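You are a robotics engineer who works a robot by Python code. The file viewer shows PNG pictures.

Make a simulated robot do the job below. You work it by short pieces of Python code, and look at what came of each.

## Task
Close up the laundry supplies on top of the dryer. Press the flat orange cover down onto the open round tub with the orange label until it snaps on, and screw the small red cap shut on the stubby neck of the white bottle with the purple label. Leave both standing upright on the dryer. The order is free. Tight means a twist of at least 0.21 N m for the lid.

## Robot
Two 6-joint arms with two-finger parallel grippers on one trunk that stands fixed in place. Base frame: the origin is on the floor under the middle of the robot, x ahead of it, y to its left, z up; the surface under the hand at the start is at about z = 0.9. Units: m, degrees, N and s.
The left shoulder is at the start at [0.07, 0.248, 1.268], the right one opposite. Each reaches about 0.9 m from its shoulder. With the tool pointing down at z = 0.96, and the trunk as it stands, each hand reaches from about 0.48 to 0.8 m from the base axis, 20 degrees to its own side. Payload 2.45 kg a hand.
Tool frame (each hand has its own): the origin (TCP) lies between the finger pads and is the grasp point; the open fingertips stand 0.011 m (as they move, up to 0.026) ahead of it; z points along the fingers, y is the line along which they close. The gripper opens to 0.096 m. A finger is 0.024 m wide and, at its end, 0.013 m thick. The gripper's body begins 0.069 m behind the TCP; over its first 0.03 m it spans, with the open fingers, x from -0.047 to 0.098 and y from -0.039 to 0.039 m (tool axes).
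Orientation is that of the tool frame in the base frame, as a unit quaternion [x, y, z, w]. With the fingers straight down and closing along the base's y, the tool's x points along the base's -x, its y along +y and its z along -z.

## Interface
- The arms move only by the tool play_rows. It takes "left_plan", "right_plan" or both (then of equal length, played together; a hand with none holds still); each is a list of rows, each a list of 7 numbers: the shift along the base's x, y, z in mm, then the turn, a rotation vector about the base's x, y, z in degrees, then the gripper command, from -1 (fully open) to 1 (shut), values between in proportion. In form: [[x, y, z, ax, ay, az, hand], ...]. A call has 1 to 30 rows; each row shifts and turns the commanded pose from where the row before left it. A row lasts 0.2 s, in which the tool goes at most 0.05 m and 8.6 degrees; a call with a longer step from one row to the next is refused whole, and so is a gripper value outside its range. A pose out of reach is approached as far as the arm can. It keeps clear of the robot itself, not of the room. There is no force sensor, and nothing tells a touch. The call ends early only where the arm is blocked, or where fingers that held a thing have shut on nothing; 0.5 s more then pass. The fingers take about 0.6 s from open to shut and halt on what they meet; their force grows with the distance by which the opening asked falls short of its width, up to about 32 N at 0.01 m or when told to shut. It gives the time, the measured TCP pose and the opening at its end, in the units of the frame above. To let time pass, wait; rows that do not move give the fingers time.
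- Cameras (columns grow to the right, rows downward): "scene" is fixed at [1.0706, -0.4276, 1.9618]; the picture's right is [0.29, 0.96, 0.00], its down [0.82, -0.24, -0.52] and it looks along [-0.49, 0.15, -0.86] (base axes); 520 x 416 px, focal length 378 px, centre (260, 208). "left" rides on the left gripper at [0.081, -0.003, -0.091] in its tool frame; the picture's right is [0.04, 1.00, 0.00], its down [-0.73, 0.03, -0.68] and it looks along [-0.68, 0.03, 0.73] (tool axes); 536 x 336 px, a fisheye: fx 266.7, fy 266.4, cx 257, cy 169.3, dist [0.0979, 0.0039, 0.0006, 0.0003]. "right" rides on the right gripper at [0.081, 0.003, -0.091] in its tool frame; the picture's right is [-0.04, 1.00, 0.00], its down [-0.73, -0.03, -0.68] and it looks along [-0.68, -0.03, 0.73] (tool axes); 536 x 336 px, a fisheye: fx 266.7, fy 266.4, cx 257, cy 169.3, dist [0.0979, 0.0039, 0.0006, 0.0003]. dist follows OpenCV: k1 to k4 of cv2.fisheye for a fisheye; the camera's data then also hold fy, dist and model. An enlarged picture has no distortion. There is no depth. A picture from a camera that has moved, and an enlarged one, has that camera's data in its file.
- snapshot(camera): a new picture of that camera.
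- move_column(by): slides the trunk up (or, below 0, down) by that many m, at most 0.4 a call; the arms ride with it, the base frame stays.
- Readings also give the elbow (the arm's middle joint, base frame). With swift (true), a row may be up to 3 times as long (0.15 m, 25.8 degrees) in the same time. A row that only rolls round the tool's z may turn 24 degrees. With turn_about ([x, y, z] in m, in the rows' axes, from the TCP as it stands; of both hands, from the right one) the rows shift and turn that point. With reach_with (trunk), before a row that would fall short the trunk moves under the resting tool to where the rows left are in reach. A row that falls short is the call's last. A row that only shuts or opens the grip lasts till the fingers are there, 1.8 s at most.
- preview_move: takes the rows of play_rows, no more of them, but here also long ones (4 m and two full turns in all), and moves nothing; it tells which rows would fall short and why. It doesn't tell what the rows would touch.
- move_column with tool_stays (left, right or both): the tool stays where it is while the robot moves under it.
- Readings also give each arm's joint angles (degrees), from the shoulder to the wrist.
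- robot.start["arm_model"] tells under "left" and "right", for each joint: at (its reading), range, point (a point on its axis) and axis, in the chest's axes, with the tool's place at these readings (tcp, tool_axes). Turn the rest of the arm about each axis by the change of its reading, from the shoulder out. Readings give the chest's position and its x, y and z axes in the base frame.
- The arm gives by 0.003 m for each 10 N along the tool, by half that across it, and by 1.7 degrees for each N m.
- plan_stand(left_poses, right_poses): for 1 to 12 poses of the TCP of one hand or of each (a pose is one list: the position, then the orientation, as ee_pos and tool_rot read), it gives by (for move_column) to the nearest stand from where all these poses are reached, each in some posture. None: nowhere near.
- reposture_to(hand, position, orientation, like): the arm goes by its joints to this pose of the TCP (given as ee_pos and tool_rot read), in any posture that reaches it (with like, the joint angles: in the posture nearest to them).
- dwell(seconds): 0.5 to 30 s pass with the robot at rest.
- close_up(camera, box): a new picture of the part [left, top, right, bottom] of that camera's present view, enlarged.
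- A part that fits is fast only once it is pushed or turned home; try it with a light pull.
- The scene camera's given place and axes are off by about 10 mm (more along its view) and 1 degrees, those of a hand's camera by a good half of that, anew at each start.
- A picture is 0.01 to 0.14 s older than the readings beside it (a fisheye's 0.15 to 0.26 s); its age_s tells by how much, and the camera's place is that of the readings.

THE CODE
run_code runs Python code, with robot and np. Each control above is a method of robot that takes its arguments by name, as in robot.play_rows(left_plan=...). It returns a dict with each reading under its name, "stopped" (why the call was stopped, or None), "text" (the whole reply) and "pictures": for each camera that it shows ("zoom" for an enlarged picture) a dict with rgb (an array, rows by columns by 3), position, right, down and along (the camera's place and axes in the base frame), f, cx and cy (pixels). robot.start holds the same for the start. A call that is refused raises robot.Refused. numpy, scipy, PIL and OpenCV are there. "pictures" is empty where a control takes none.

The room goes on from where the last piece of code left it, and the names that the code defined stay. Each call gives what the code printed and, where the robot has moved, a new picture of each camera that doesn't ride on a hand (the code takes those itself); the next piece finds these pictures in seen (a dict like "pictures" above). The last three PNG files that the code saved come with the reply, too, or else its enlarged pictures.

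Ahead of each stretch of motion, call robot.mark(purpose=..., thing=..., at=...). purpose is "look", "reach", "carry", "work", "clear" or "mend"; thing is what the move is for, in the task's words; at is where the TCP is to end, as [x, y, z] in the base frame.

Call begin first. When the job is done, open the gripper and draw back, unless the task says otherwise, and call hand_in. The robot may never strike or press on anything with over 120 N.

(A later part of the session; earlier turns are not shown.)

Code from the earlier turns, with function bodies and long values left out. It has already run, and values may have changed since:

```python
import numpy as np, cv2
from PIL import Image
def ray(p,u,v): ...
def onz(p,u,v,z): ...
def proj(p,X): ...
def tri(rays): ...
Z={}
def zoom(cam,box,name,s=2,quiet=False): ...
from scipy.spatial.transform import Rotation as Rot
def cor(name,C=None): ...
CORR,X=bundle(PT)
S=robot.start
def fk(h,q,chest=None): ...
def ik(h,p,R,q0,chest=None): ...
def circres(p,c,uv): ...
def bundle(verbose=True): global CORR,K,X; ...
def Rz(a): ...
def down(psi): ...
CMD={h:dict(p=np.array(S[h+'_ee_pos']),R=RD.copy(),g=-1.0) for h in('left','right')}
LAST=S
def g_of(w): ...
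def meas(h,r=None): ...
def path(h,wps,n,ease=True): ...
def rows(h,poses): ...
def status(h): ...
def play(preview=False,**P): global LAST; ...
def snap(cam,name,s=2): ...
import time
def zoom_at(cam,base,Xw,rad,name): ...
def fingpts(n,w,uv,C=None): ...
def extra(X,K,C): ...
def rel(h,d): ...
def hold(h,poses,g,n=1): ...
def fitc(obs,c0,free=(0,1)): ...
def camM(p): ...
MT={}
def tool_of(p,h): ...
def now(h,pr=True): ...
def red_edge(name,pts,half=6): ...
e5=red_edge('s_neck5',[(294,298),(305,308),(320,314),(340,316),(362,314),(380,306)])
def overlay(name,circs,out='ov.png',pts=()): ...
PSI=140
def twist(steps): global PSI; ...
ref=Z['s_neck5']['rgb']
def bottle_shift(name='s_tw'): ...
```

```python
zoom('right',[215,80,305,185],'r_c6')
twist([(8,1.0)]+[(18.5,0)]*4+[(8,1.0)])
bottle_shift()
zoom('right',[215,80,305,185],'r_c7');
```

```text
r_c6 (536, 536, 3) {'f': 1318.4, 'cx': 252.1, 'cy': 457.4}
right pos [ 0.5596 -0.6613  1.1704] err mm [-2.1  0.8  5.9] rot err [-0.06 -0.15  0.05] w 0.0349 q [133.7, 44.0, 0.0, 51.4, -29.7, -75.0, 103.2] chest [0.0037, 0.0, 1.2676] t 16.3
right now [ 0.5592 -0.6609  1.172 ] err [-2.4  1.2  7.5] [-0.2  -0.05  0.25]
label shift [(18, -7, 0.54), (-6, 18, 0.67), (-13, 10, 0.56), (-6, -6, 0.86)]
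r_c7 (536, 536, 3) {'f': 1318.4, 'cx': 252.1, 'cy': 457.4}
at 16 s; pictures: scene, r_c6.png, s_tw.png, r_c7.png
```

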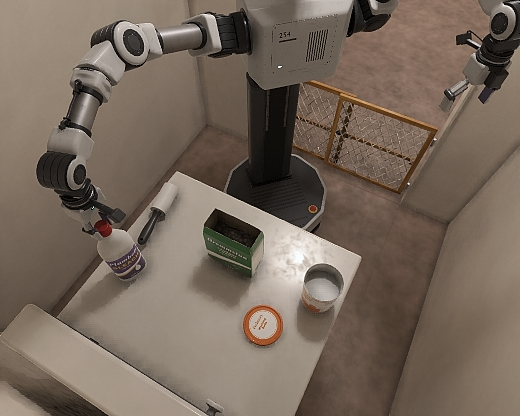

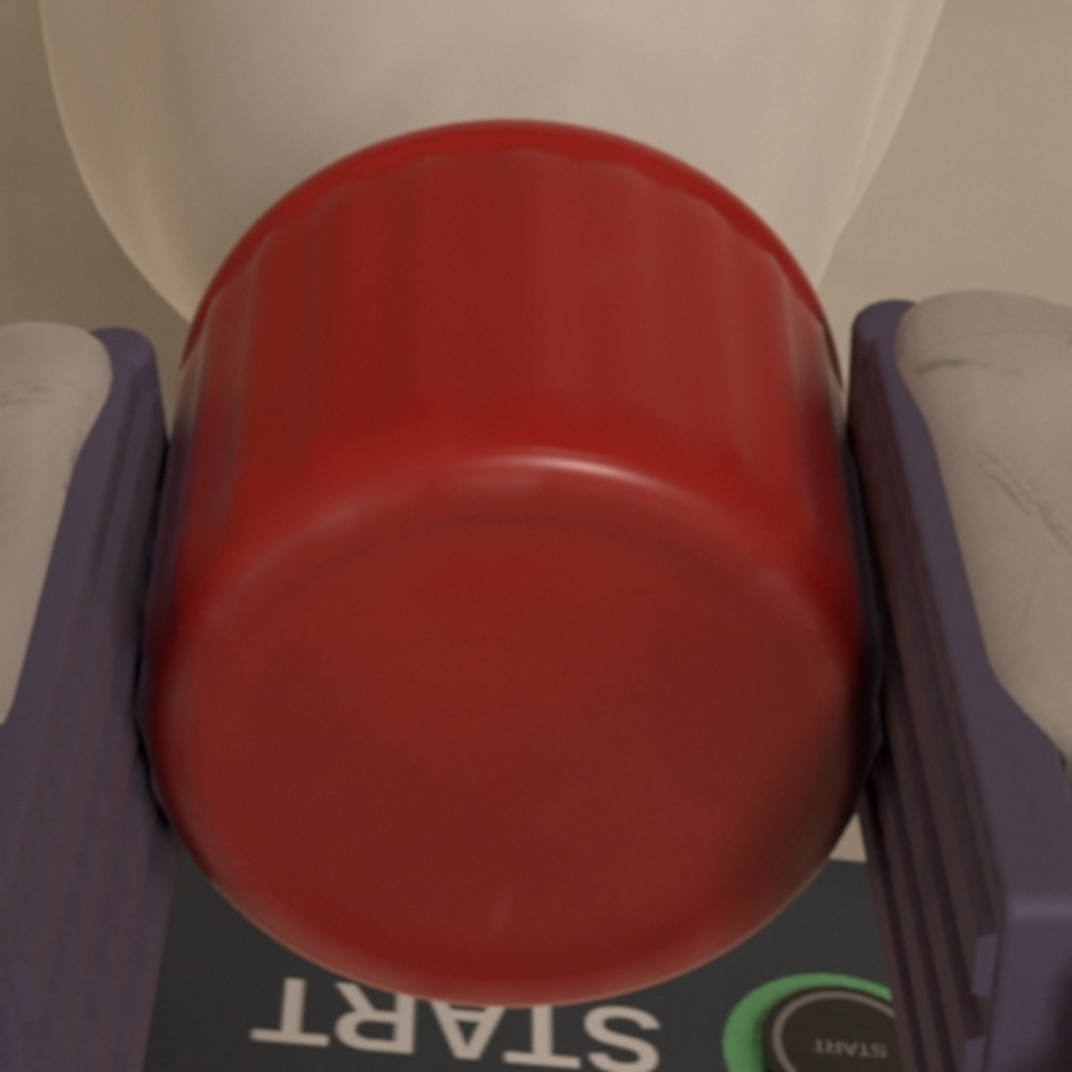

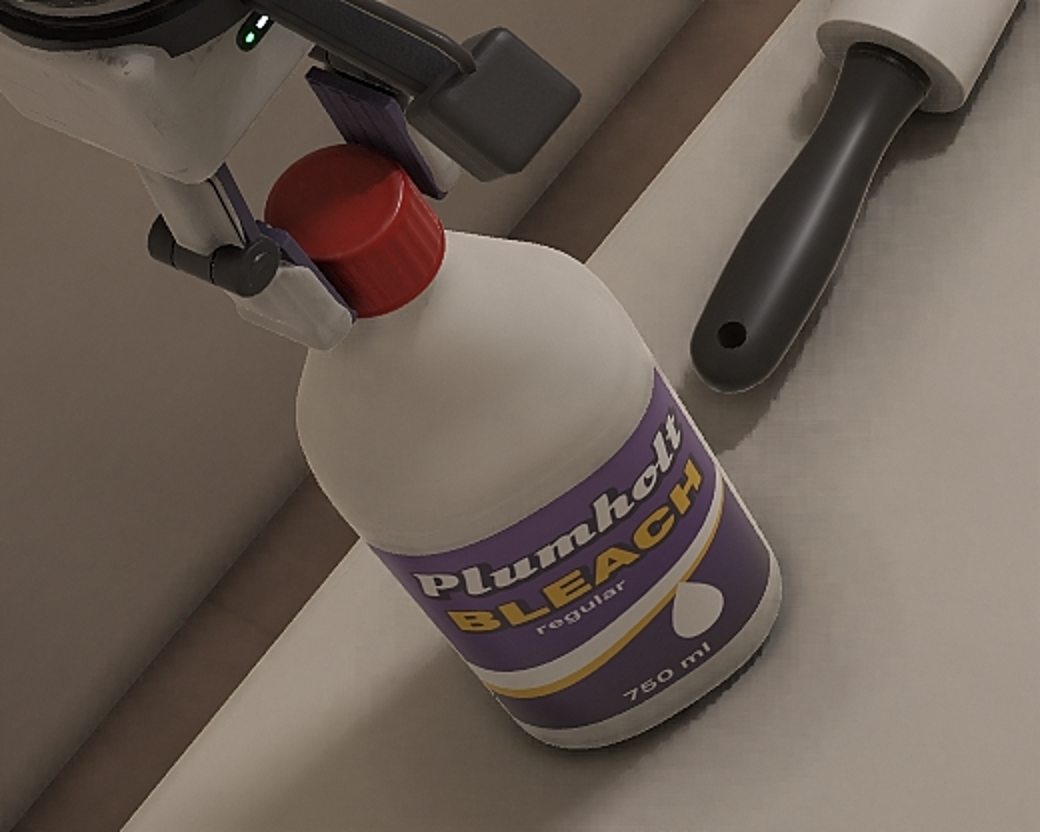

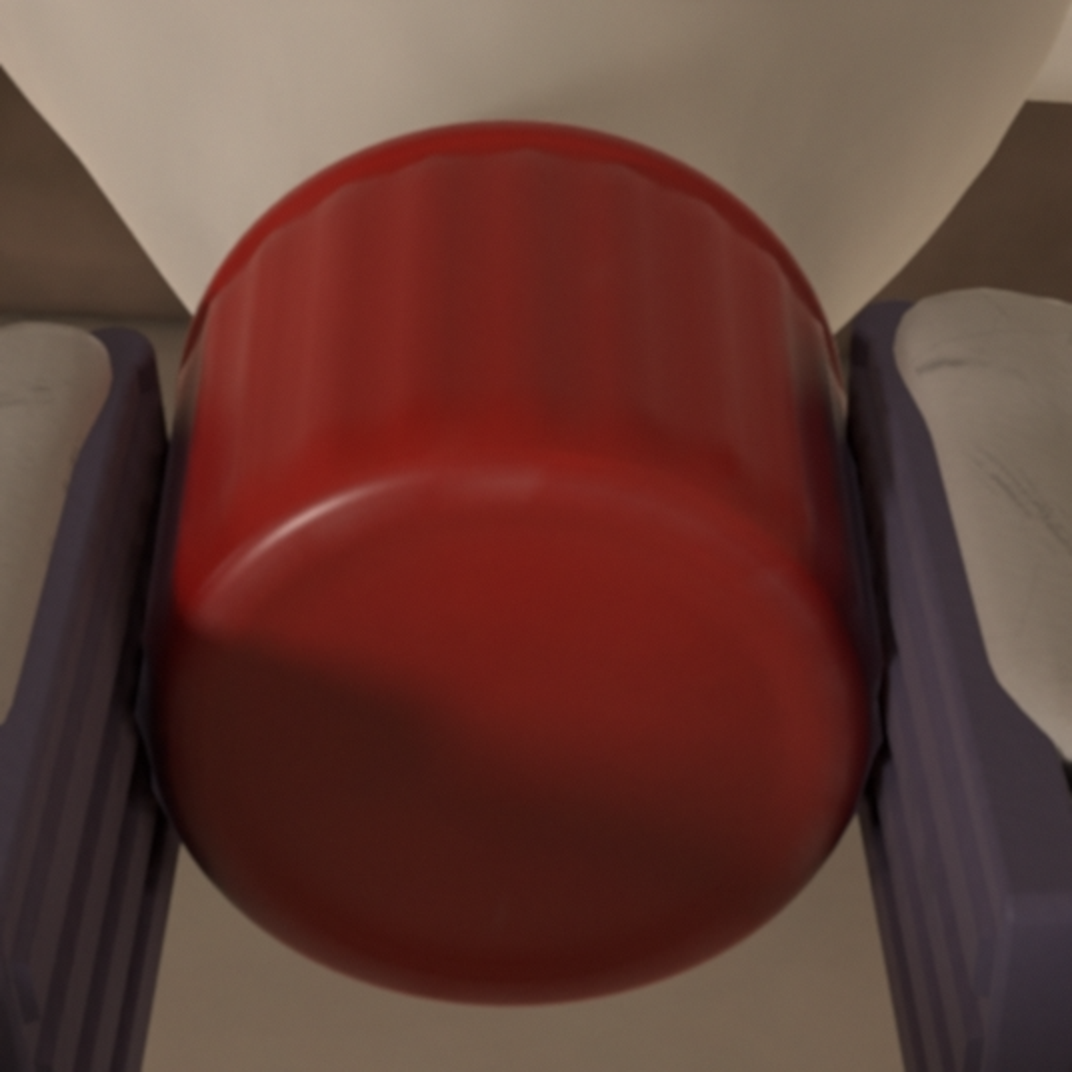

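```python
lc=X['lablc']; print(lc)
o,d=ray(cor('r_bot2'),386/2,571/2); t=((lc[:2]-o[:2])@d[:2])/(d[:2]@d[:2]); lt=o+t*d; print('label top',lt)
a=onz(cor('s_bot2'),370/2,543/2,lt[2]); b=onz(cor('s_bot2'),547/2,760/2,lc[2]); print(a,b)
print('orig heading',np.degrees(np.arctan2(*(a-lt)[[1,0]])),np.degrees(np.arctan2(*(b-lc)[[1,0]])),np.linalg.norm(a-lt))
a2=onz(cor('s_tw'),369/2,544/2,lt[2]); b2=onz(cor('s_tw'),657/2,366/2,lt[2]); print('now',np.degrees(np.arctan2(*(a2-b2)[[1,0]])),np.linalg.norm(a2-b2))
c=K['neck'][:3]; 
d0=X['drop']-c; d1=onz(cor('s_tw'),680/2,578/2,X['drop'][2])-c; print('drop',d0,d1,np.degrees(np.arctan2(d0[1],d0[0])),np.degrees(np.arctan2(d1[1],d1[0])))
# thickness from the hand view along the long axis
for z in (1.06,1.07,1.08): print(z,np.linalg.norm(onz(cor('r_neck4'),285/2,210/2,z)-onz(cor('r_neck4'),765/2,150/2,z)))
def side(az,pitch=0,roll=0):
    """tool z at azimuth az, pitched down; roll 0: camera (tool x) up, fingers close sideways"""
    z=np.array([np.cos(np.radians(pitch)),0,-np.sin(np.radians(pitch))]); y=np.array([0,-1.,0]); x=np.cross(y,z)
    return Rz(az)@np.stack([x,y,z],1)@Rz(roll)
qL=S['left_joint angles']
for p,az,pi in [((.66,-.11,1.0),-45,0),((.66,-.11,1.0),-45,15),((.66,-.11,1.0),-45,30),((.67,-.10,1.0),-45,20),((.67,-.10,1.0),-55,20),((.68,-.09,1.0),-45,20)]:
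    for roll in (180,0):
        q,e=ik('left',np.array(p),side(az,pi,roll),[90,-15,0,70,0,30,0]); q2,e2=ik('left',np.array(p),side(az,pi,roll),[90,-15,0,70,-120,-40,120]); print(p,az,pi,roll,q.round(),round(e,1),q2.round(),round(e2,1))
print(ik('right',np.array([.67,-.10,1.19]),down(-105),LAST['right_joint angles']))
```

```text
[ 0.54542515 -0.61998764  0.9220693 ]
label top [ 0.54529036 -0.62000865  1.04797084]
[ 0.59785484 -0.68477595  1.04797084] [ 0.59855906 -0.6861994   0.9220693 ]
orig heading -50.93757169450645 -51.25349669698099 0.08341360053813486
now -68.86649012712255 0.08494075871094643
drop [ 0.01646963  0.03408622 -0.17287373] [ 0.0256583   0.03003323 -0.17287373] 64.21129432561494 49.491731628713964
1.06 0.06977944374024103
1.07 0.06681774137105993
1.08 0.06385603900187889
(0.66, -0.11, 1.0) -45 0 180 [ 96. -23.   0.  79. -29.  78.  10.] 26.5 [ 96. -23.   0.  79. -29.  78.  10.] 26.5
(0.66, -0.11, 1.0) -45 0 0 [ 96. -23.   0.  79. 151. -78.  10.] 26.5 [  84.  -23.    0.   64. -164.  -82.   -4.] 195.2
(0.66, -0.11, 1.0) -45 15 180 [104. -23.   0.  83. -36.  64.  18.] 36.8 [104. -23.   0.  83. -36.  64.  18.] 36.8
(0.66, -0.11, 1.0) -45 15 0 [104. -23.   0.  83. 144. -64.  18.] 36.8 [ 104.  -23.    0.   83.  -36.   64. -162.] 36.7
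(0.66, -0.11, 1.0) -45 30 180 [109. -23.   0.  82. -49.  49.  33.] 46.4 [109. -23.   0.  82. -49.  49.  33.] 46.4
(0.66, -0.11, 1.0) -45 30 0 [109. -23.   0.  82. 131. -49.  33.] 46.5 [103. -23.   0.  87. -29.  64. 172.] 94.6
(0.67, -0.1, 1.0) -45 20 180 [106. -23.   0.  83. -38.  58.  22.] 31.3 [106. -23.   0.  83. -38.  58.  22.] 31.3
(0.67, -0.1, 1.0) -45 20 0 [106. -23.   0.  83. 142. -58.  22.] 31.3 [101. -23.   0.  85. -26.  68. 172.] 75.3
(0.67, -0.1, 1.0) -55 20 180 [107. -23.   0.  82. -44.  57.  23.] 11.1 [107. -23.   0.  82. -44.  57.  23.] 11.1
(0.67, -0.1, 1.0) -55 20 0 [107. -23.   0.  82. 136. -57.  23.] 11.1 [102. -23.   0.  85. -31.  67. 172.] 71.3
(0.68, -0.09, 1.0) -45 20 180 [107. -23.   0.  83. -36.  56.  21.] 22.5 [107. -23.   0.  83. -36.  56.  21.] 22.5
(0.68, -0.09, 1.0) -45 20 0 [107. -23.   0.  83. 144. -56.  21.] 22.6 [102. -23.   0.  84. -24.  67. 172.] 70.8
(array([130.31090156, -15.49122437,   0.        ,  60.28598466,
        10.64417909, -69.32245489, 113.13334386]), np.float64(4.088396599023785e-11))
at 16 s; pictures: none, as the robot has not moved
```

```python
def uw(u,w,z=0): return np.array([(u+w)/2**.5,(u-w)/2**.5,z])
def touw(p): return np.array([(p[0]+p[1])/2**.5,(p[0]-p[1])/2**.5]).round(4)
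zt=.898
print('front edge',[touw(onz(cor(n),u/2,v/2,zt-.004)) for n,u,v in [('s_mid',55,0),('s_mid',400,148),('r_mid',920,470),('r_tub1',720,0),('r_1',740,5),('r_4',575,383),('r_4',270,372),('r_2',860,100)]])
for k in ['boxFLb','boxBLb','boxFRb','boxFRt','boxFLt','boxBLt','boxBRt','corner','hole']: print(k,touw(X[k]),X[k][2].round(3))
for k in ['tub','lidbot','neck']: print(k,touw(K[k]))
ch=np.array(S['chest position'])
for dz in (0,.08):
  for u,w in [(.36,.55),(.40,.55),(.43,.55)]:
    for az in (-50,-60,-70):
        p=uw(u,w,1.01); q,e=ik('left',p,side(az,0,180),[90,-15,0,70,0,30,0],ch+[0,0,dz]); print(dz,p.round(3),az,q.round(),round(e,1))
```

```text
front edge [array([-0.064 ,  0.5047]), array([0.17  , 0.4978]), array([0.458 , 0.4949]), array([0.3969, 0.4959]), array([0.081 , 0.4941]), array([-0.1586,  0.4988]), array([0.1939, 0.4956]), array([-0.023 ,  0.4992])]
boxFLb [0.2565 0.649 ] 0.899
boxBLb [0.2563 0.7198] 0.897
boxFRb [0.11   0.6491] 0.9
boxFRt [0.1171 0.6545] 1.091
boxFLt [0.2521 0.655 ] 1.088
boxBLt [0.2515 0.714 ] 1.087
boxBRt [0.1146 0.7143] 1.088
corner [0.52   0.4975] 0.89
hole [-0.0867  0.7807] 0.934
tub [0.4506 0.6807]
lidbot [0.3504 0.8243]
neck [-0.0719  0.863 ]
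0 [ 0.643 -0.134  1.01 ] -50 [ 97. -23.   0.  77. -36.  79.  13.] 36.7
0 [ 0.643 -0.134  1.01 ] -60 [ 97. -23.   0.  76. -42.  77.  16.] 15.9
0 [ 0.643 -0.134  1.01 ] -70 [ 97. -22.   0.  73. -50.  76.  20.] 0.0
0 [ 0.672 -0.106  1.01 ] -50 [ 98. -23.   0.  78. -31.  76.  13.] 11.6
0 [ 0.672 -0.106  1.01 ] -60 [ 98. -21.   0.  75. -41.  75.  17.] 0.0
0 [ 0.672 -0.106  1.01 ] -70 [ 96. -18.   0.  68. -55.  75.  23.] 0.0
0 [ 0.693 -0.085  1.01 ] -50 [ 99. -22.   0.  78. -30.  74.  13.] 0.0
0 [ 0.693 -0.085  1.01 ] -60 [ 97. -18.   0.  72. -45.  73.  19.] 0.0
0 [ 0.693 -0.085  1.01 ] -70 [ 94. -15.   0.  63. -59.  74.  27.] 0.0
0.08 [ 0.643 -0.134  1.01 ] -50 [ 85. -23.   0.  67. -32.  76.   8.] 18.5
0.08 [ 0.643 -0.134  1.01 ] -60 [ 86. -23.   0.  67. -39.  74.  11.] 0.0
0.08 [ 0.643 -0.134  1.01 ] -70 [ 84. -19.   0.  59. -54.  73.  19.] 0.0
0.08 [ 0.672 -0.106  1.01 ] -50 [ 86. -22.   0.  68. -29.  73.   8.] 0.0
0.08 [ 0.672 -0.106  1.01 ] -60 [ 85. -19.   0.  62. -44.  72.  15.] 0.0
0.08 [ 0.672 -0.106  1.01 ] -70 [ 82. -16.   0.  52. -59.  72.  24.] 0.0
0.08 [ 0.693 -0.085  1.01 ] -50 [ 85. -19.   0.  64. -33.  71.  10.] 0.0
0.08 [ 0.693 -0.085  1.01 ] -60 [ 83. -16.   0.  57. -48.  70.  18.] 0.0
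0.08 [ 0.693 -0.085  1.01 ] -70 [ 80. -13.   0.  46. -63.  71.  28.] 0.0
at 16 s; pictures: none, as the robot has not moved
```

```python
BOT_HOME=CMD['right']['p'].copy(); print(BOT_HOME)
robot.mark(purpose='work',thing='small red cap',at=[0.559,-0.661,1.19])
play(right=path('right',[(rel('right',[0,0,.026]),None,None)],4))
time.sleep(.5); now('right'); bottle_shift('s_tw2')
zoom('right',[215,80,305,185],'r_c8');
```

```text
[ 0.56166911 -0.66206738  1.1645    ]
right pos [ 0.5589 -0.6624  1.1918] err mm [-2.8 -0.3  1.3] rot err [-0.15  0.06  0.05] w 0.0349 q [135.8, 43.4, 0.0, 50.7, -30.3, -77.6, 103.6] chest [0.0054, -0.0036, 1.2681] t 18.3
right now [ 0.5602 -0.6617  1.1913] err [-1.4  0.4  0.8] [-0.09  0.03  0.09]
label shift [(5, -22, 0.56), (-16, 4, 0.64), (-25, -4, 0.54), (-20, -18, 0.85)]
r_c8 (536, 536, 3) {'f': 1318.4, 'cx': 252.1, 'cy': 457.4}
at 18 s; pictures: scene, s_tw2.png, r_c8.png
```

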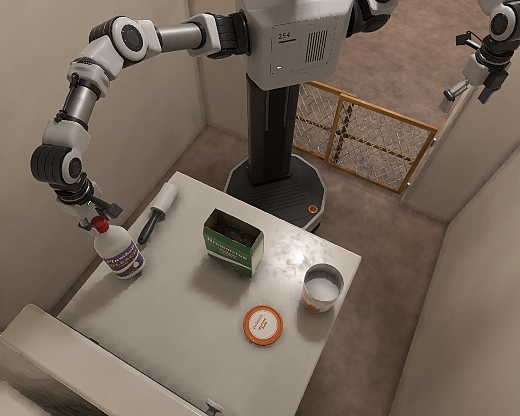

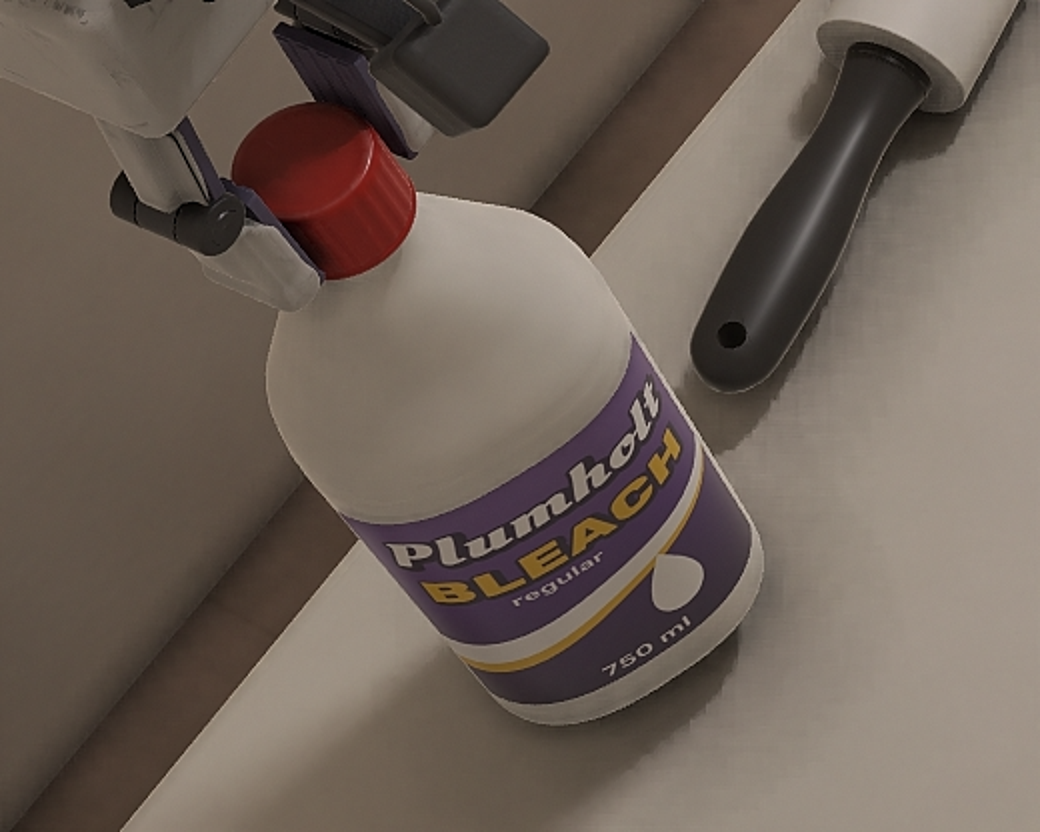

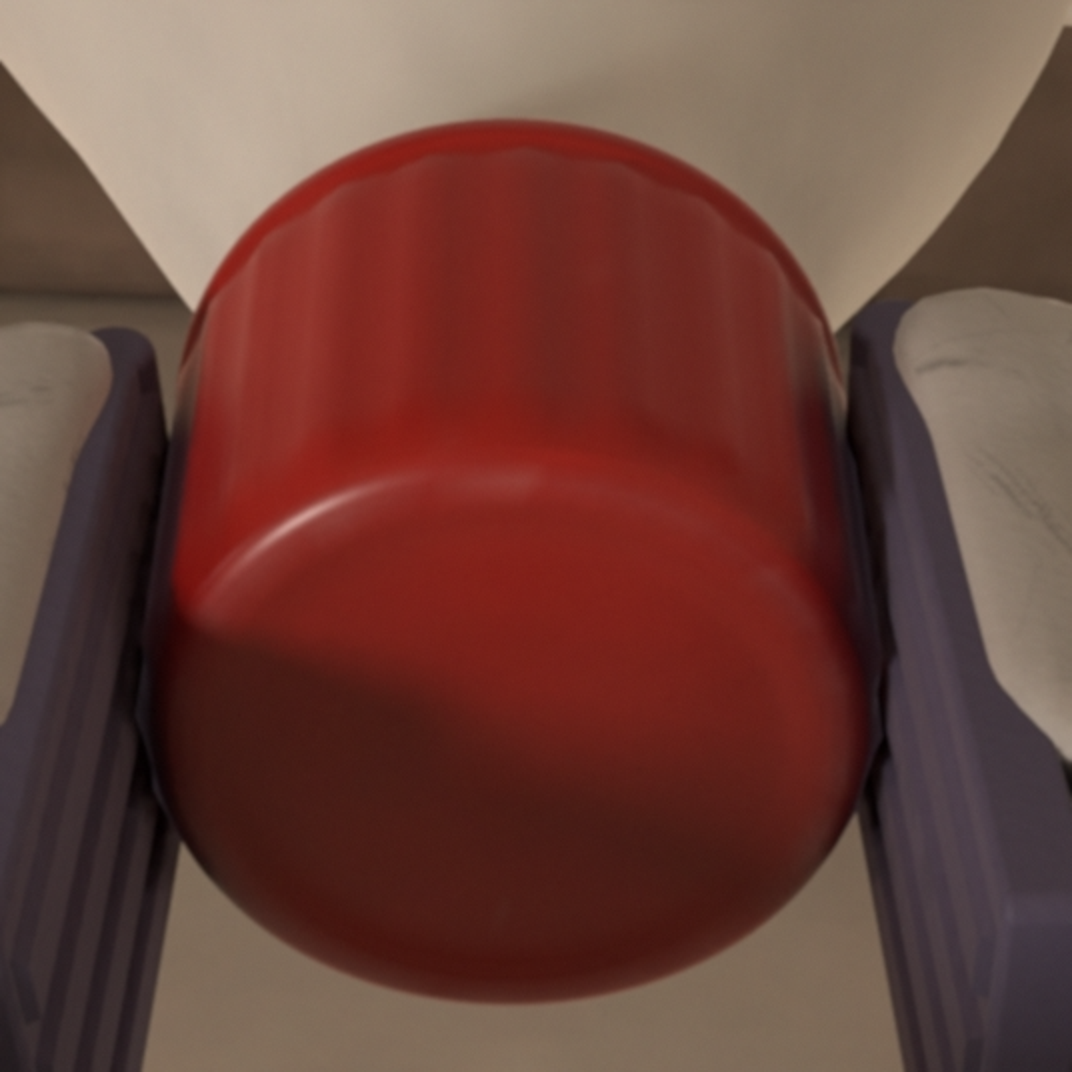

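```python
def jpath(h,q0,q1,p1,R1,g,n,chest=None):
    c=CMD[h]; a0,A0,_=fk(h,q0,chest); a1,A1,_=fk(h,q1,chest)
    k=np.arange(n)+.5; v=np.minimum(1,np.minimum(k,n-k)/3); T=np.cumsum(v)/v.sum(); o=[]
    e0=Rot.from_matrix(c['R']@A0.T).as_rotvec(); e1=Rot.from_matrix(R1@A1.T).as_rotvec()
    for t in T:
        p,R,_=fk(h,np.array(q0)*(1-t)+np.array(q1)*t,chest)
        R=Rot.from_matrix(R).as_matrix()
        o.append((p+(c['p']-a0)*(1-t)+(np.array(p1)-a1)*t,Rot.from_rotvec(e0*(1-t)+e1*t).as_matrix()@R,g))
    return o
def track(h,P,every=3,chest=None,q=None):
    q=LAST[h+'_joint angles'] if q is None else q; Q=[]
    for i,(p,R,g) in enumerate(P):
        q,e=ik(h,p,R,q,chest); Q.append(q)
        if every and (i%every==every-1 or i==len(P)-1): print(i,p.round(3),touw(p),q.round(),round(e,1))
    return Q
MEET=np.array([.686,-.092]); AZ=-55
zd=side(AZ)[:,2]
pre=np.r_[MEET,1.03]-zd*.115
q1,e=ik('left',pre,side(AZ),[96,-20,0,79,145,-78,10]); print(q1.round(),e)
PL=jpath('left',LAST['left_joint angles'],q1,pre,side(AZ),-1,24)
PL=[(CMD['left']['p'],CMD['left']['R'],-1)]*4+PL
zc=1.198
PR=path('right',[(uw(-.01,.845,zc),down(-127),None),(uw(.018,.77,zc),down(-124),None),(uw(.02,.64,zc),down(-121),None),(uw(.05,.578,zc),down(-120),None),(uw(.12,.556,zc),down(-119),None),(np.r_[MEET+[.002,0],zc],down(-116),None)],28)
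track('left',PL);track('right',PR)
play(preview=True,left=PL,right=PR)
```

```text
[106. -12.   0. 100. 137. -88.   6.] 2.603815915333131e-13
2 [0.564 0.25  1.322] [0.5754 0.2225] [156.   0.   0.  84.  -0. -72.  -0.] 0.0
5 [0.561 0.233 1.306] [0.5616 0.2324] [154.  -0.   0.  84.   4. -72.   0.] 0.0
8 [0.549 0.163 1.252] [0.5035 0.2729] [147.  -2.   0.  86.  23. -74.   1.] 0.0
11 [0.541 0.096 1.213] [0.4504 0.3151] [140.  -4.   0.  89.  42. -77.   2.] 0.0
14 [0.545 0.04  1.185] [0.4139 0.3566] [133.  -5.   0.  91.  62. -79.   3.] 0.0
17 [0.561 0.002 1.158] [0.3978 0.395 ] [126.  -7.   0.  93.  81. -81.   4.] 0.0
20 [ 0.584 -0.017  1.124] [0.4013 0.425 ] [119.  -9.   0.  95. 101. -84.   5.] 0.0
23 [ 0.608 -0.015  1.078] [0.4194 0.4402] [112. -11.   0.  98. 121. -86.   6.] 0.0
26 [6.200e-01 1.000e-03 1.033e+00] [0.4386 0.4376] [106. -12.   0.  99. 136. -88.   6.] 0.0
27 [0.62  0.002 1.03 ] [0.44   0.4369] [106. -12.   0. 100. 137. -88.   6.] 0.0
2 [ 0.587 -0.624  1.197] [-0.0261  0.8562] [133.  39.   0.  50. -26. -77. 104.] 0.0
5 [ 0.566 -0.545  1.198] [0.0147 0.7852] [145.  37.   0.  74. -32. -68. 114.] 0.0
8 [ 0.506 -0.481  1.198] [0.0173 0.6983] [157.  38.   0.  96. -40. -63. 127.] 0.0
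11 [ 0.455 -0.414  1.198] [0.0288 0.6142] [165.  36.   0. 113. -42. -57. 136.] 0.0
14 [ 0.461 -0.333  1.198] [0.0902 0.5612] [162.  19.   0. 117. -25. -47. 131.] 0.0
17 [ 0.51  -0.263  1.198] [0.175  0.5464] [155.   3.   0. 108.  -3. -47. 120.] 0.0
20 [ 0.565 -0.197  1.198] [0.2601 0.5386] [148.  -8.   0.  95.   8. -53. 117.] 0.0
23 [ 0.628 -0.137  1.198] [0.3474 0.5407] [139. -14.   0.  76.  11. -62. 120.] 0.0
26 [ 0.684 -0.095  1.198] [0.4165 0.5505] [128. -15.   0.  53.  10. -73. 125.] 0.0
27 [ 0.688 -0.092  1.198] [0.4214 0.5515] [127. -15.   0.  51.   9. -74. 126.] 0.0
left max step 31.6 7.2
right max step 30.5 1.3
every row is in reach
at 18 s; pictures: scene
```

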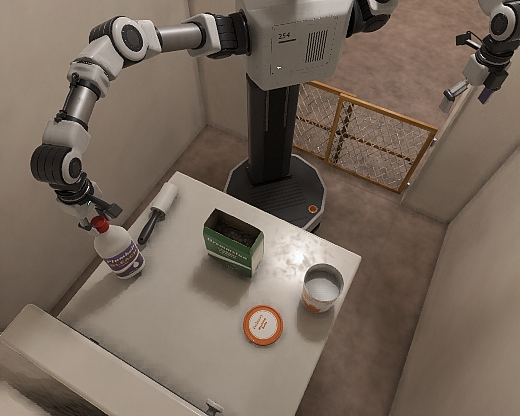

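```python
robot.mark(purpose='carry',thing='white bottle with the purple label',at=[0.686,-0.092,1.198])
play(left=PL,right=PR); PSI=-116
time.sleep(.5); now('right'); now('left')
snap('left','l_9'); snap('right','r_9')
zoom('scene',[230,120,400,320],'s_9')
```

```text
left pos [6.183e-01 4.000e-04 1.030e+00] err mm [-1.7 -1.8  0. ] rot err [-0.   -0.   -0.09] w 0.0961 q [106.2, -12.8, 0.0, 100.2, 137.4, -88.5, 6.2] chest [0.0069, -0.0009, 1.267] t 25.1
right pos [ 0.6862 -0.0936  1.1992] err mm [-1.8 -1.6  1.2] rot err [0.1  0.06 0.01] w 0.0349 q [127.8, -15.4, 0.0, 52.8, 9.7, -73.8, 125.5] chest [0.0069, -0.0009, 1.267] t 25.1
right now [ 0.6863 -0.0925  1.1997] err [-1.7 -0.5  1.7] [-0.05 -0.05  0.14]
left now [6.1810e-01 9.0000e-04 1.0315e+00] err [-1.9 -1.3  1.5] [ 0.14 -0.09  0.03]
s_9 (416, 520, 3) {'f': 785.8, 'cx': 145.6, 'cy': 183.0}
at 25 s; pictures: scene, l_9.png, r_9.png, s_9.png
```

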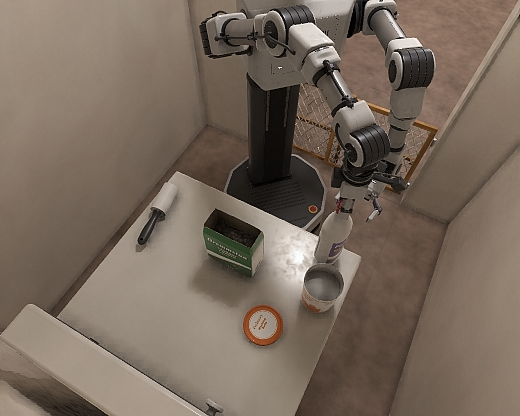

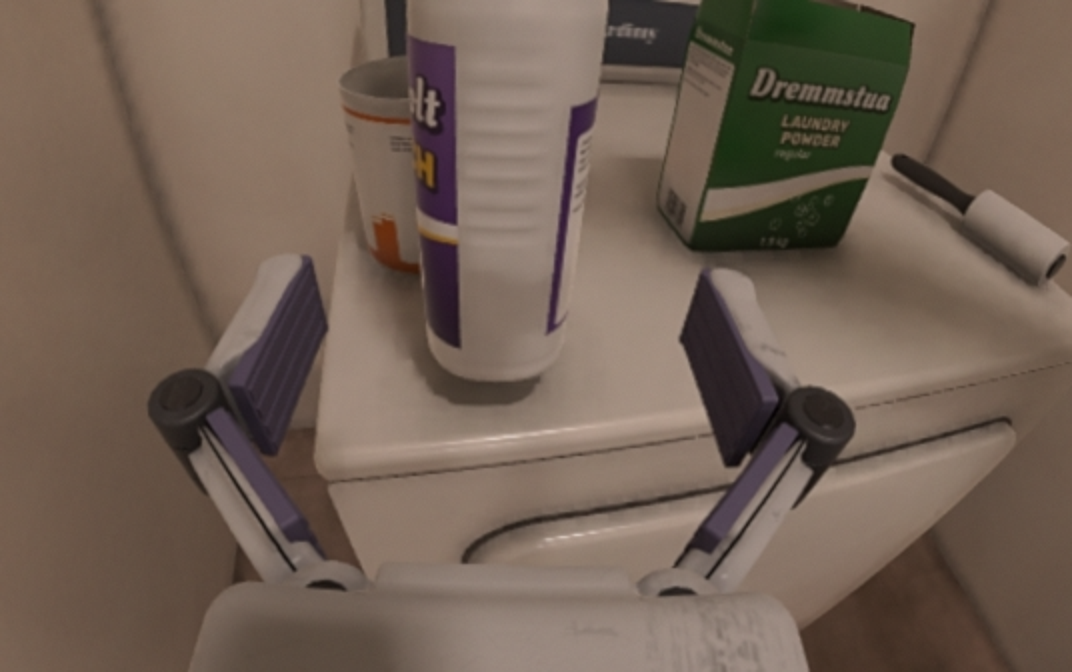

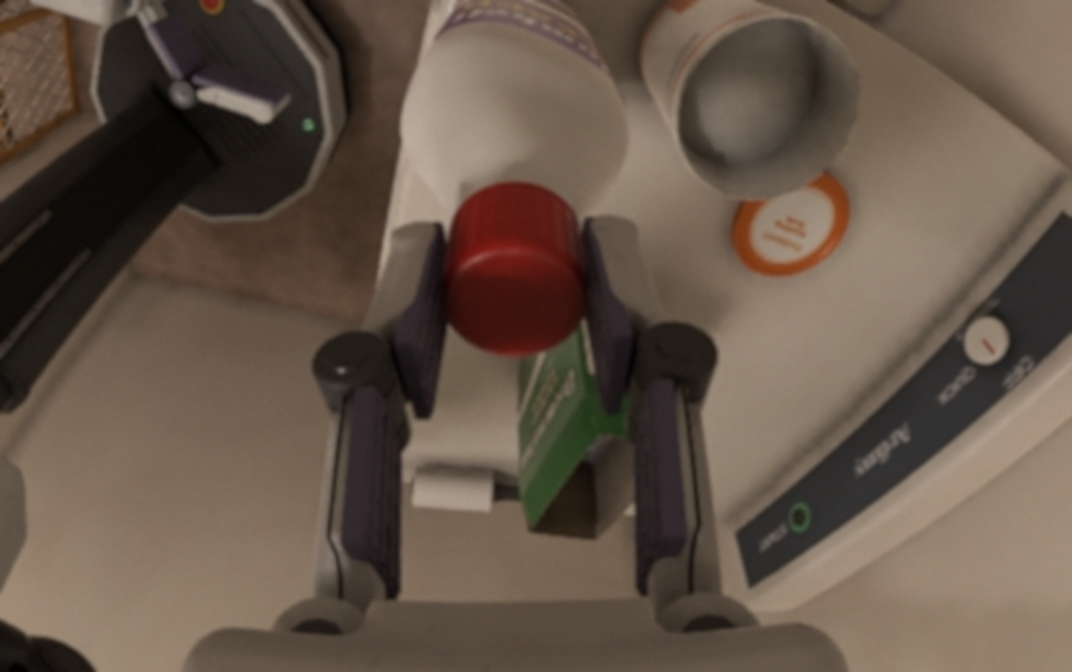

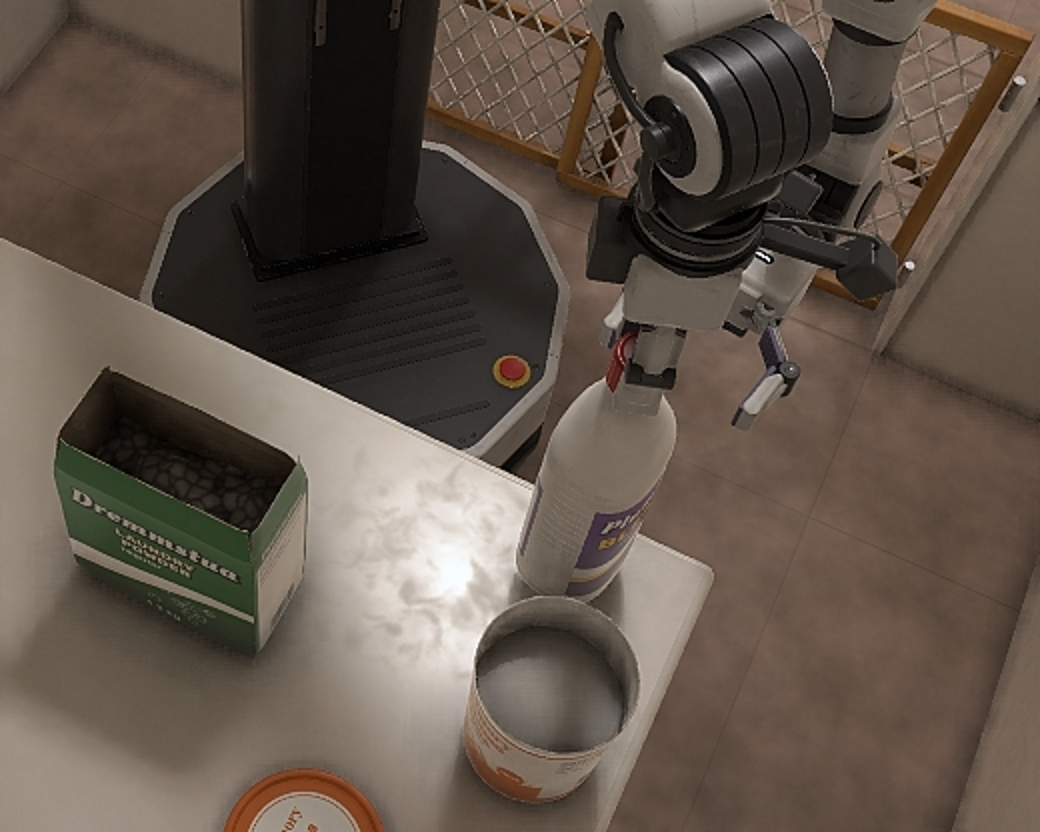

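```python
tp,tR=now('left')
for (u1,u2,v) in [(410,600,75),(418,582,215),(427,567,325)]:
    o=[]
    for u in(u1,u2):
        a,d=ray(cor('l_9'),u/2,v/2); a=tR.T@(a-tp); d=tR.T@d; o.append(a+d*(.115-a[2])/d[2])
    print((np.mean(o,0)*1000).round(1),((o[1]-o[0])*1000).round(1))
zoom('right',[310,0,440,145],'r_tub9')
zoom('left',[140,130,400,300],'l_edge9')
zoom('left',[160,15,470,150],'l_box9')
PL=path('left',[(CMD['left']['p']+zd*.11,None,None)],6)
play(preview=True,left=PL)
```

```text
left now [6.1810e-01 9.0000e-04 1.0315e+00] err [-1.9 -1.3  1.5] [ 0.14 -0.09  0.03]
[ 27.9  -2.5 115. ] [ 2.6 73.2 -0. ]
[-35.2  -2.8 115. ] [ 2.6 73.6  0. ]
[-101.2   -3.   115. ] [ 2.8 73.7  0. ]
r_tub9 (536, 536, 3) {'f': 753.6, 'cx': -134.9, 'cy': 605.1}
l_edge9 (536, 536, 3) {'f': 486.5, 'cx': 237.6, 'cy': 170.0}
l_box9 (536, 536, 3) {'f': 369.6, 'cx': 151.0, 'cy': 420.9}
left max step 30.6 0.0
every row is in reach
at 25 s; pictures: scene, r_tub9.png, l_edge9.png, l_box9.png
```

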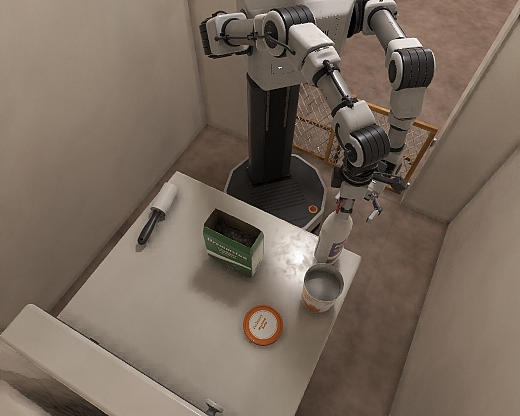

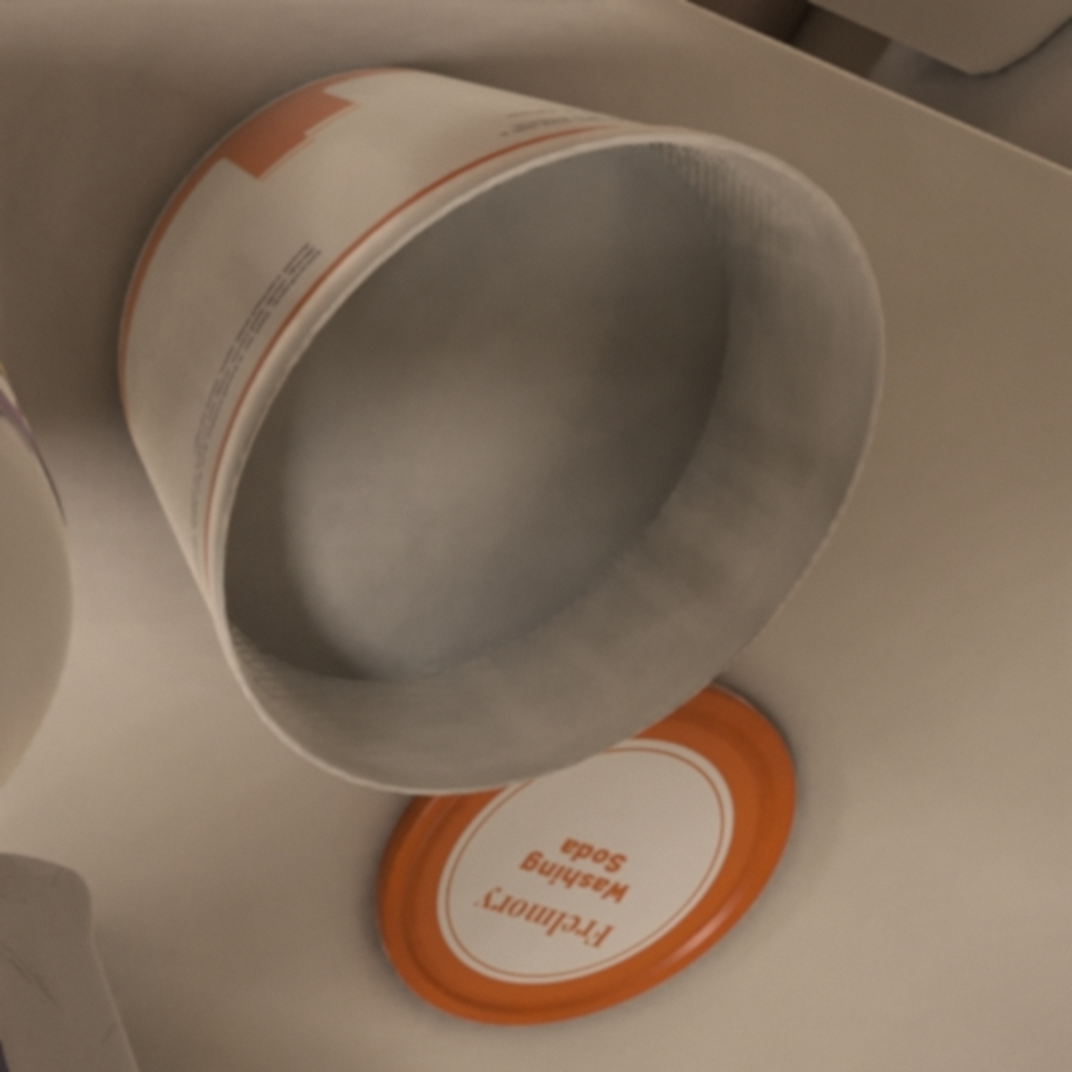

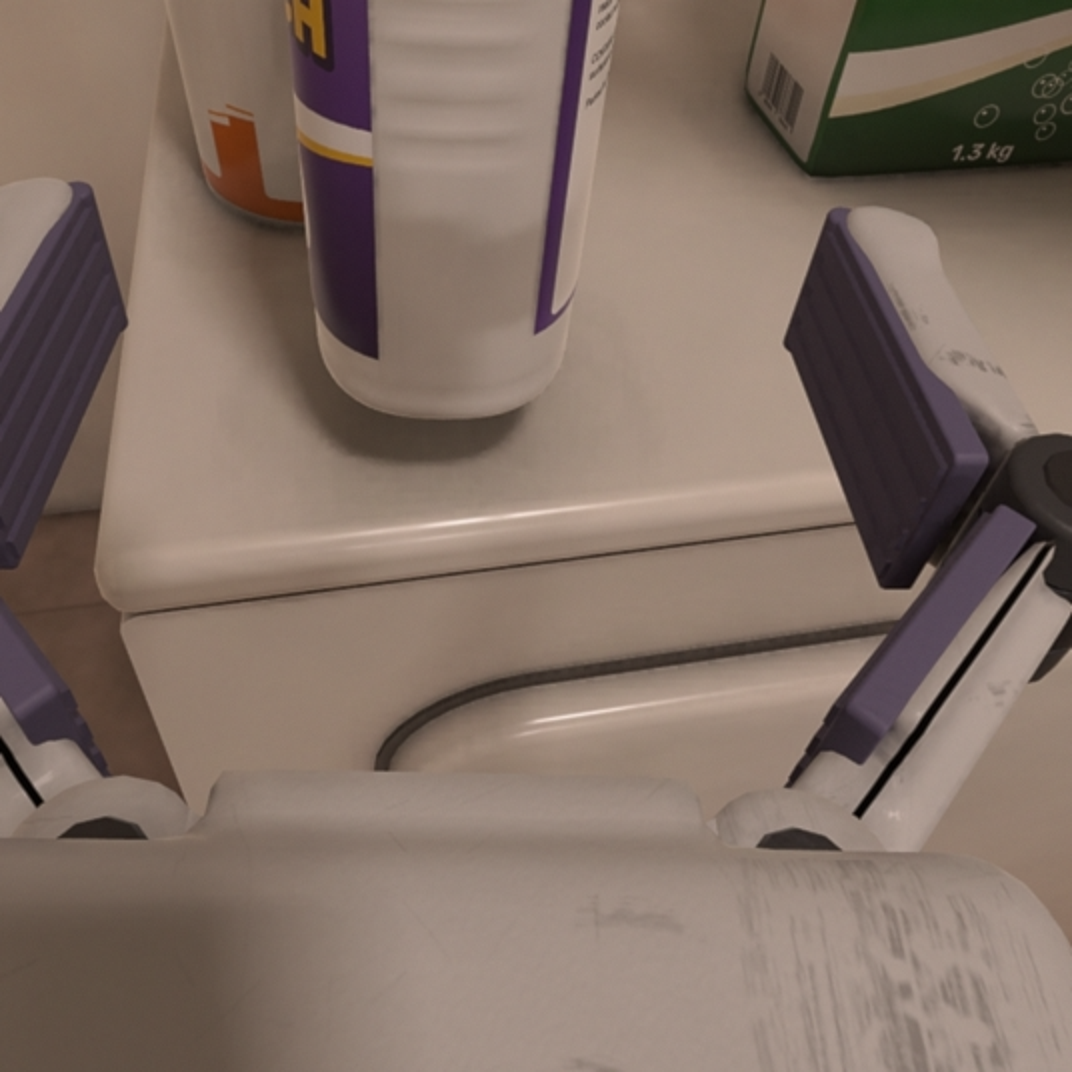

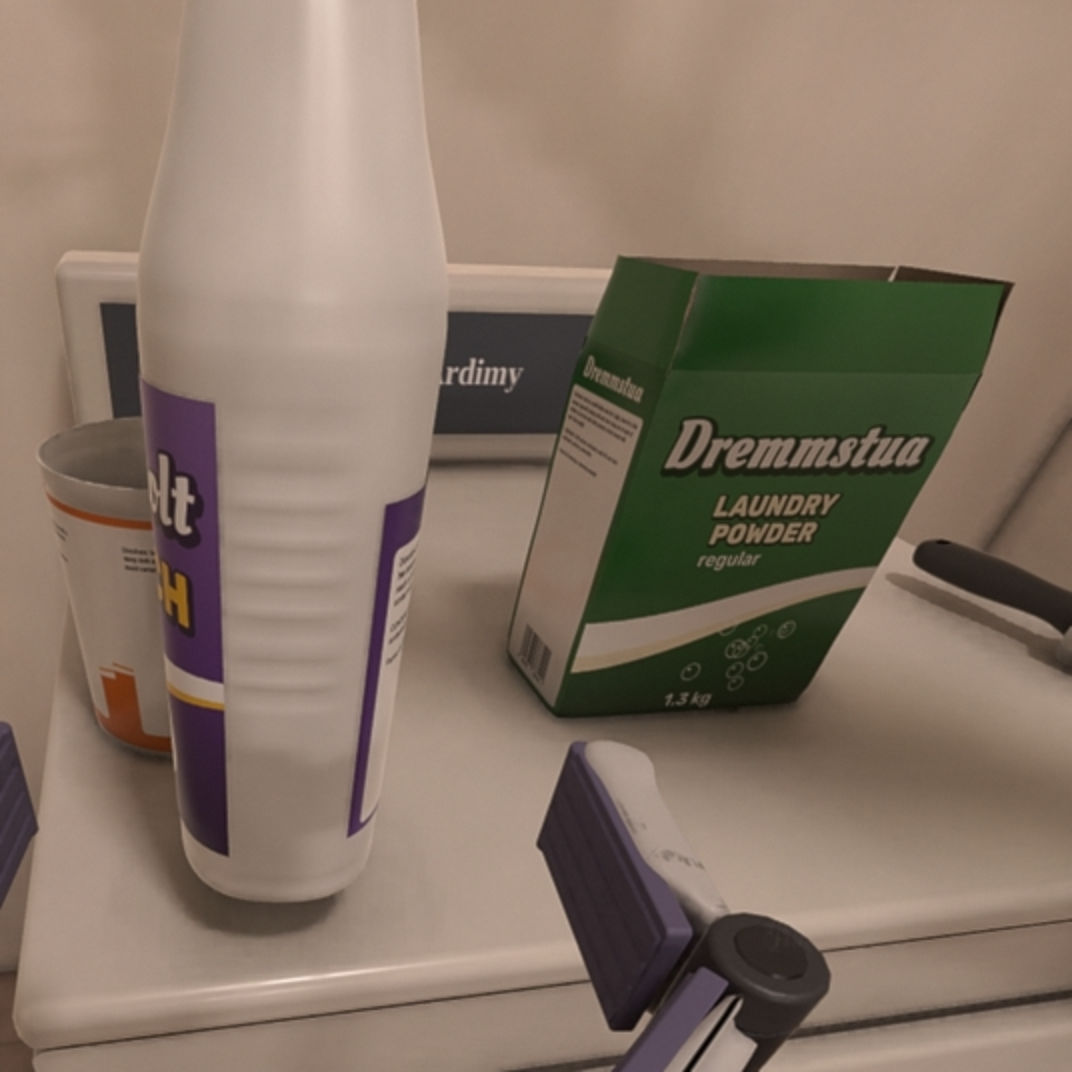

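```python
LPRE=CMD['left']['p'].copy()
tgt=CMD['left']['p']+zd*.108+side(AZ)[:,1]*-.0023
robot.mark(purpose='reach',thing='white bottle with the purple label',at=[float(x) for x in tgt])
play(left=hold('left',path('left',[(tgt,None,None)],6),1.0))
time.sleep(.5); now('right'); now('left'); status('right')
snap('left','l_10'); zoom('right',[215,80,305,185],'r_c10');
```

```text
left pos [ 0.6822 -0.0852  1.0293] err mm [-1.7 -0.3 -0.7] rot err [-0.18  0.    0.09] w 0.0689 q [102.2, -21.0, 0.0, 80.3, 144.4, -75.5, 15.6] chest [0.0071, -0.0012, 1.267] t 27.8
right now [ 0.6863 -0.0926  1.1994] err [-1.7 -0.6  1.4] [-0.17 -0.04  0.1 ]
left now [ 0.6834 -0.0852  1.03  ] err [-0.5 -0.3  0. ] [-0.11  0.04 -0.01]
right pos [ 0.6862 -0.0938  1.1989] err mm [-1.8 -1.8  0.9] rot err [-0.1  -0.06  0.01] w 0.0349 q [127.8, -15.4, 0.0, 52.8, 9.6, -73.8, 125.6] chest [0.0071, -0.0012, 1.267] t 27.8
r_c10 (536, 536, 3) {'f': 1318.4, 'cx': 252.1, 'cy': 457.4}
at 28 s; pictures: scene, l_10.png, r_c10.png
```

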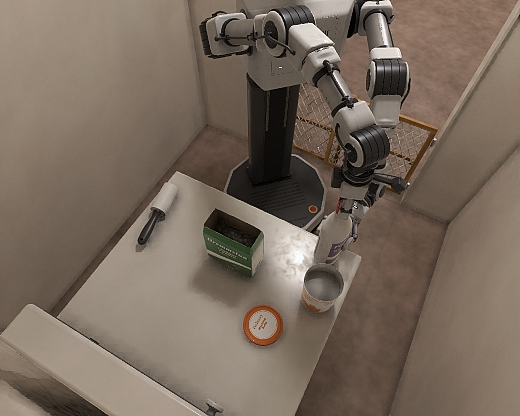

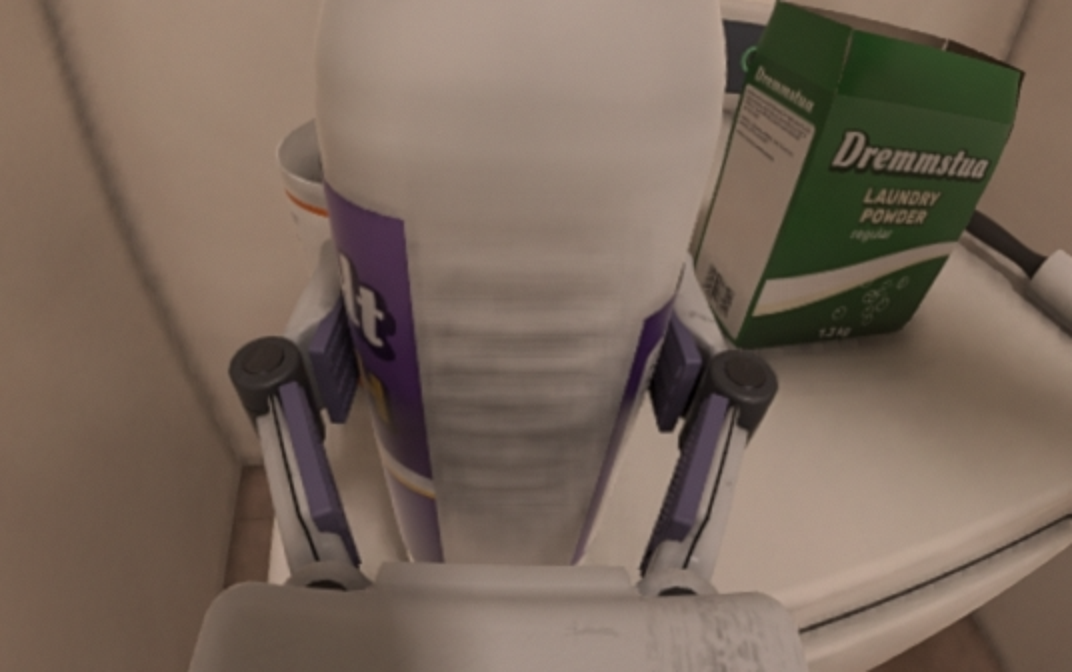

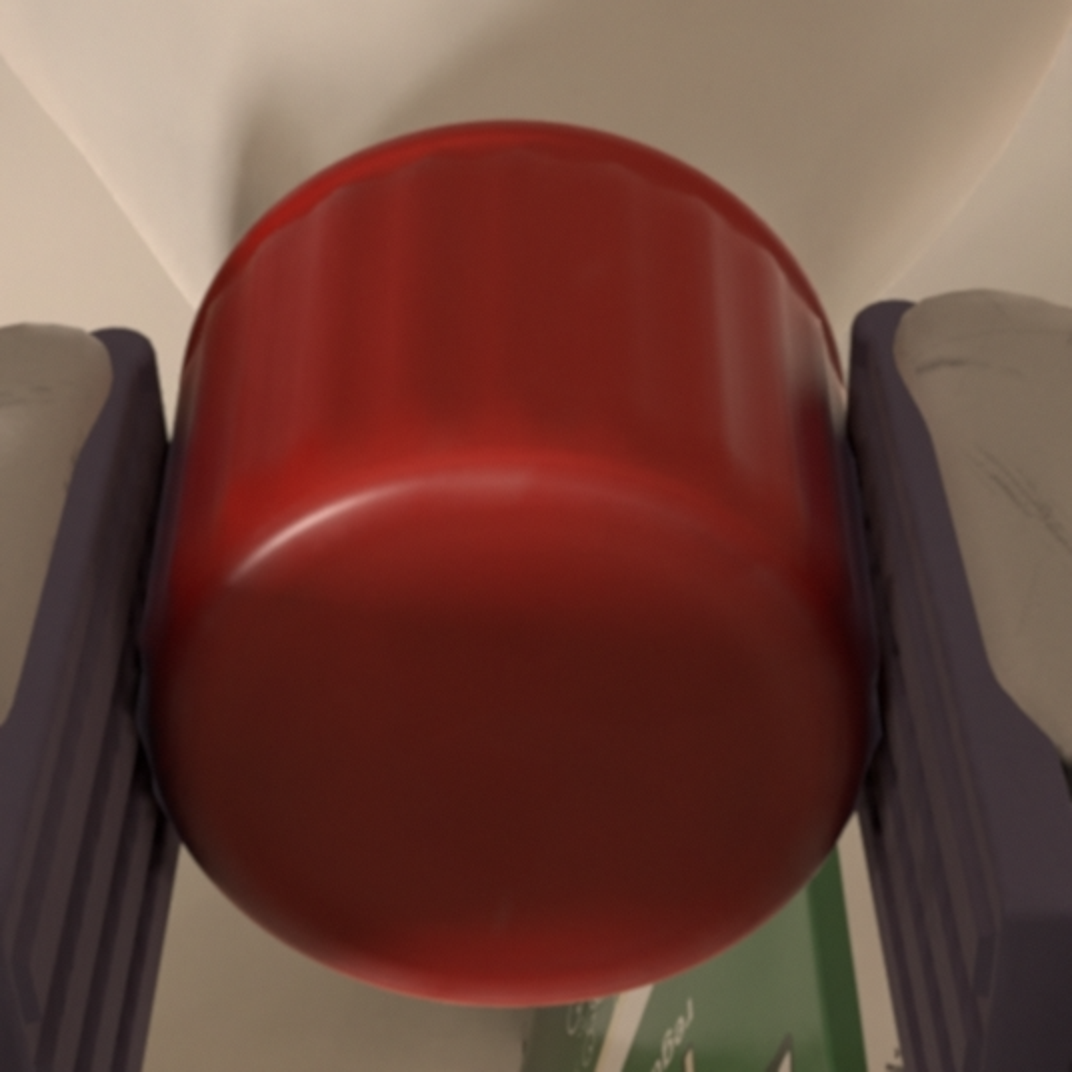

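```python
robot.mark(purpose='work',thing='small red cap',at=[0.686,-0.092,1.198])
twist([(5,0)]*4); now('left'); status('left')
snap('left','l_11'); zoom('right',[215,80,305,185],'r_c11');
```

```text
right pos [ 0.6863 -0.0938  1.1991] err mm [-1.7 -1.8  1.1] rot err [0.06 0.15 0.31] w 0.0349 q [127.7, -15.3, 0.0, 52.7, 9.7, -74.1, 145.3] chest [0.0073, -0.0011, 1.267] t 29.2
right now [ 0.6871 -0.0918  1.1991] err [-0.9  0.2  1.1] [0.11 0.13 0.27]
left now [ 0.6829 -0.0859  1.0293] err [-0.9 -1.  -0.7] [-0.16  0.15 -0.74]
left pos [ 0.6823 -0.0855  1.0297] err mm [-1.6 -0.6 -0.3] rot err [-0.36  0.19 -0.74] w 0.0689 q [102.1, -20.8, 0.0, 80.0, 143.4, -75.4, 16.1] chest [0.0073, -0.0011, 1.267] t 29.2
r_c11 (536, 536, 3) {'f': 1318.4, 'cx': 252.1, 'cy': 457.4}
at 29 s; pictures: scene, l_11.png, r_c11.png
```

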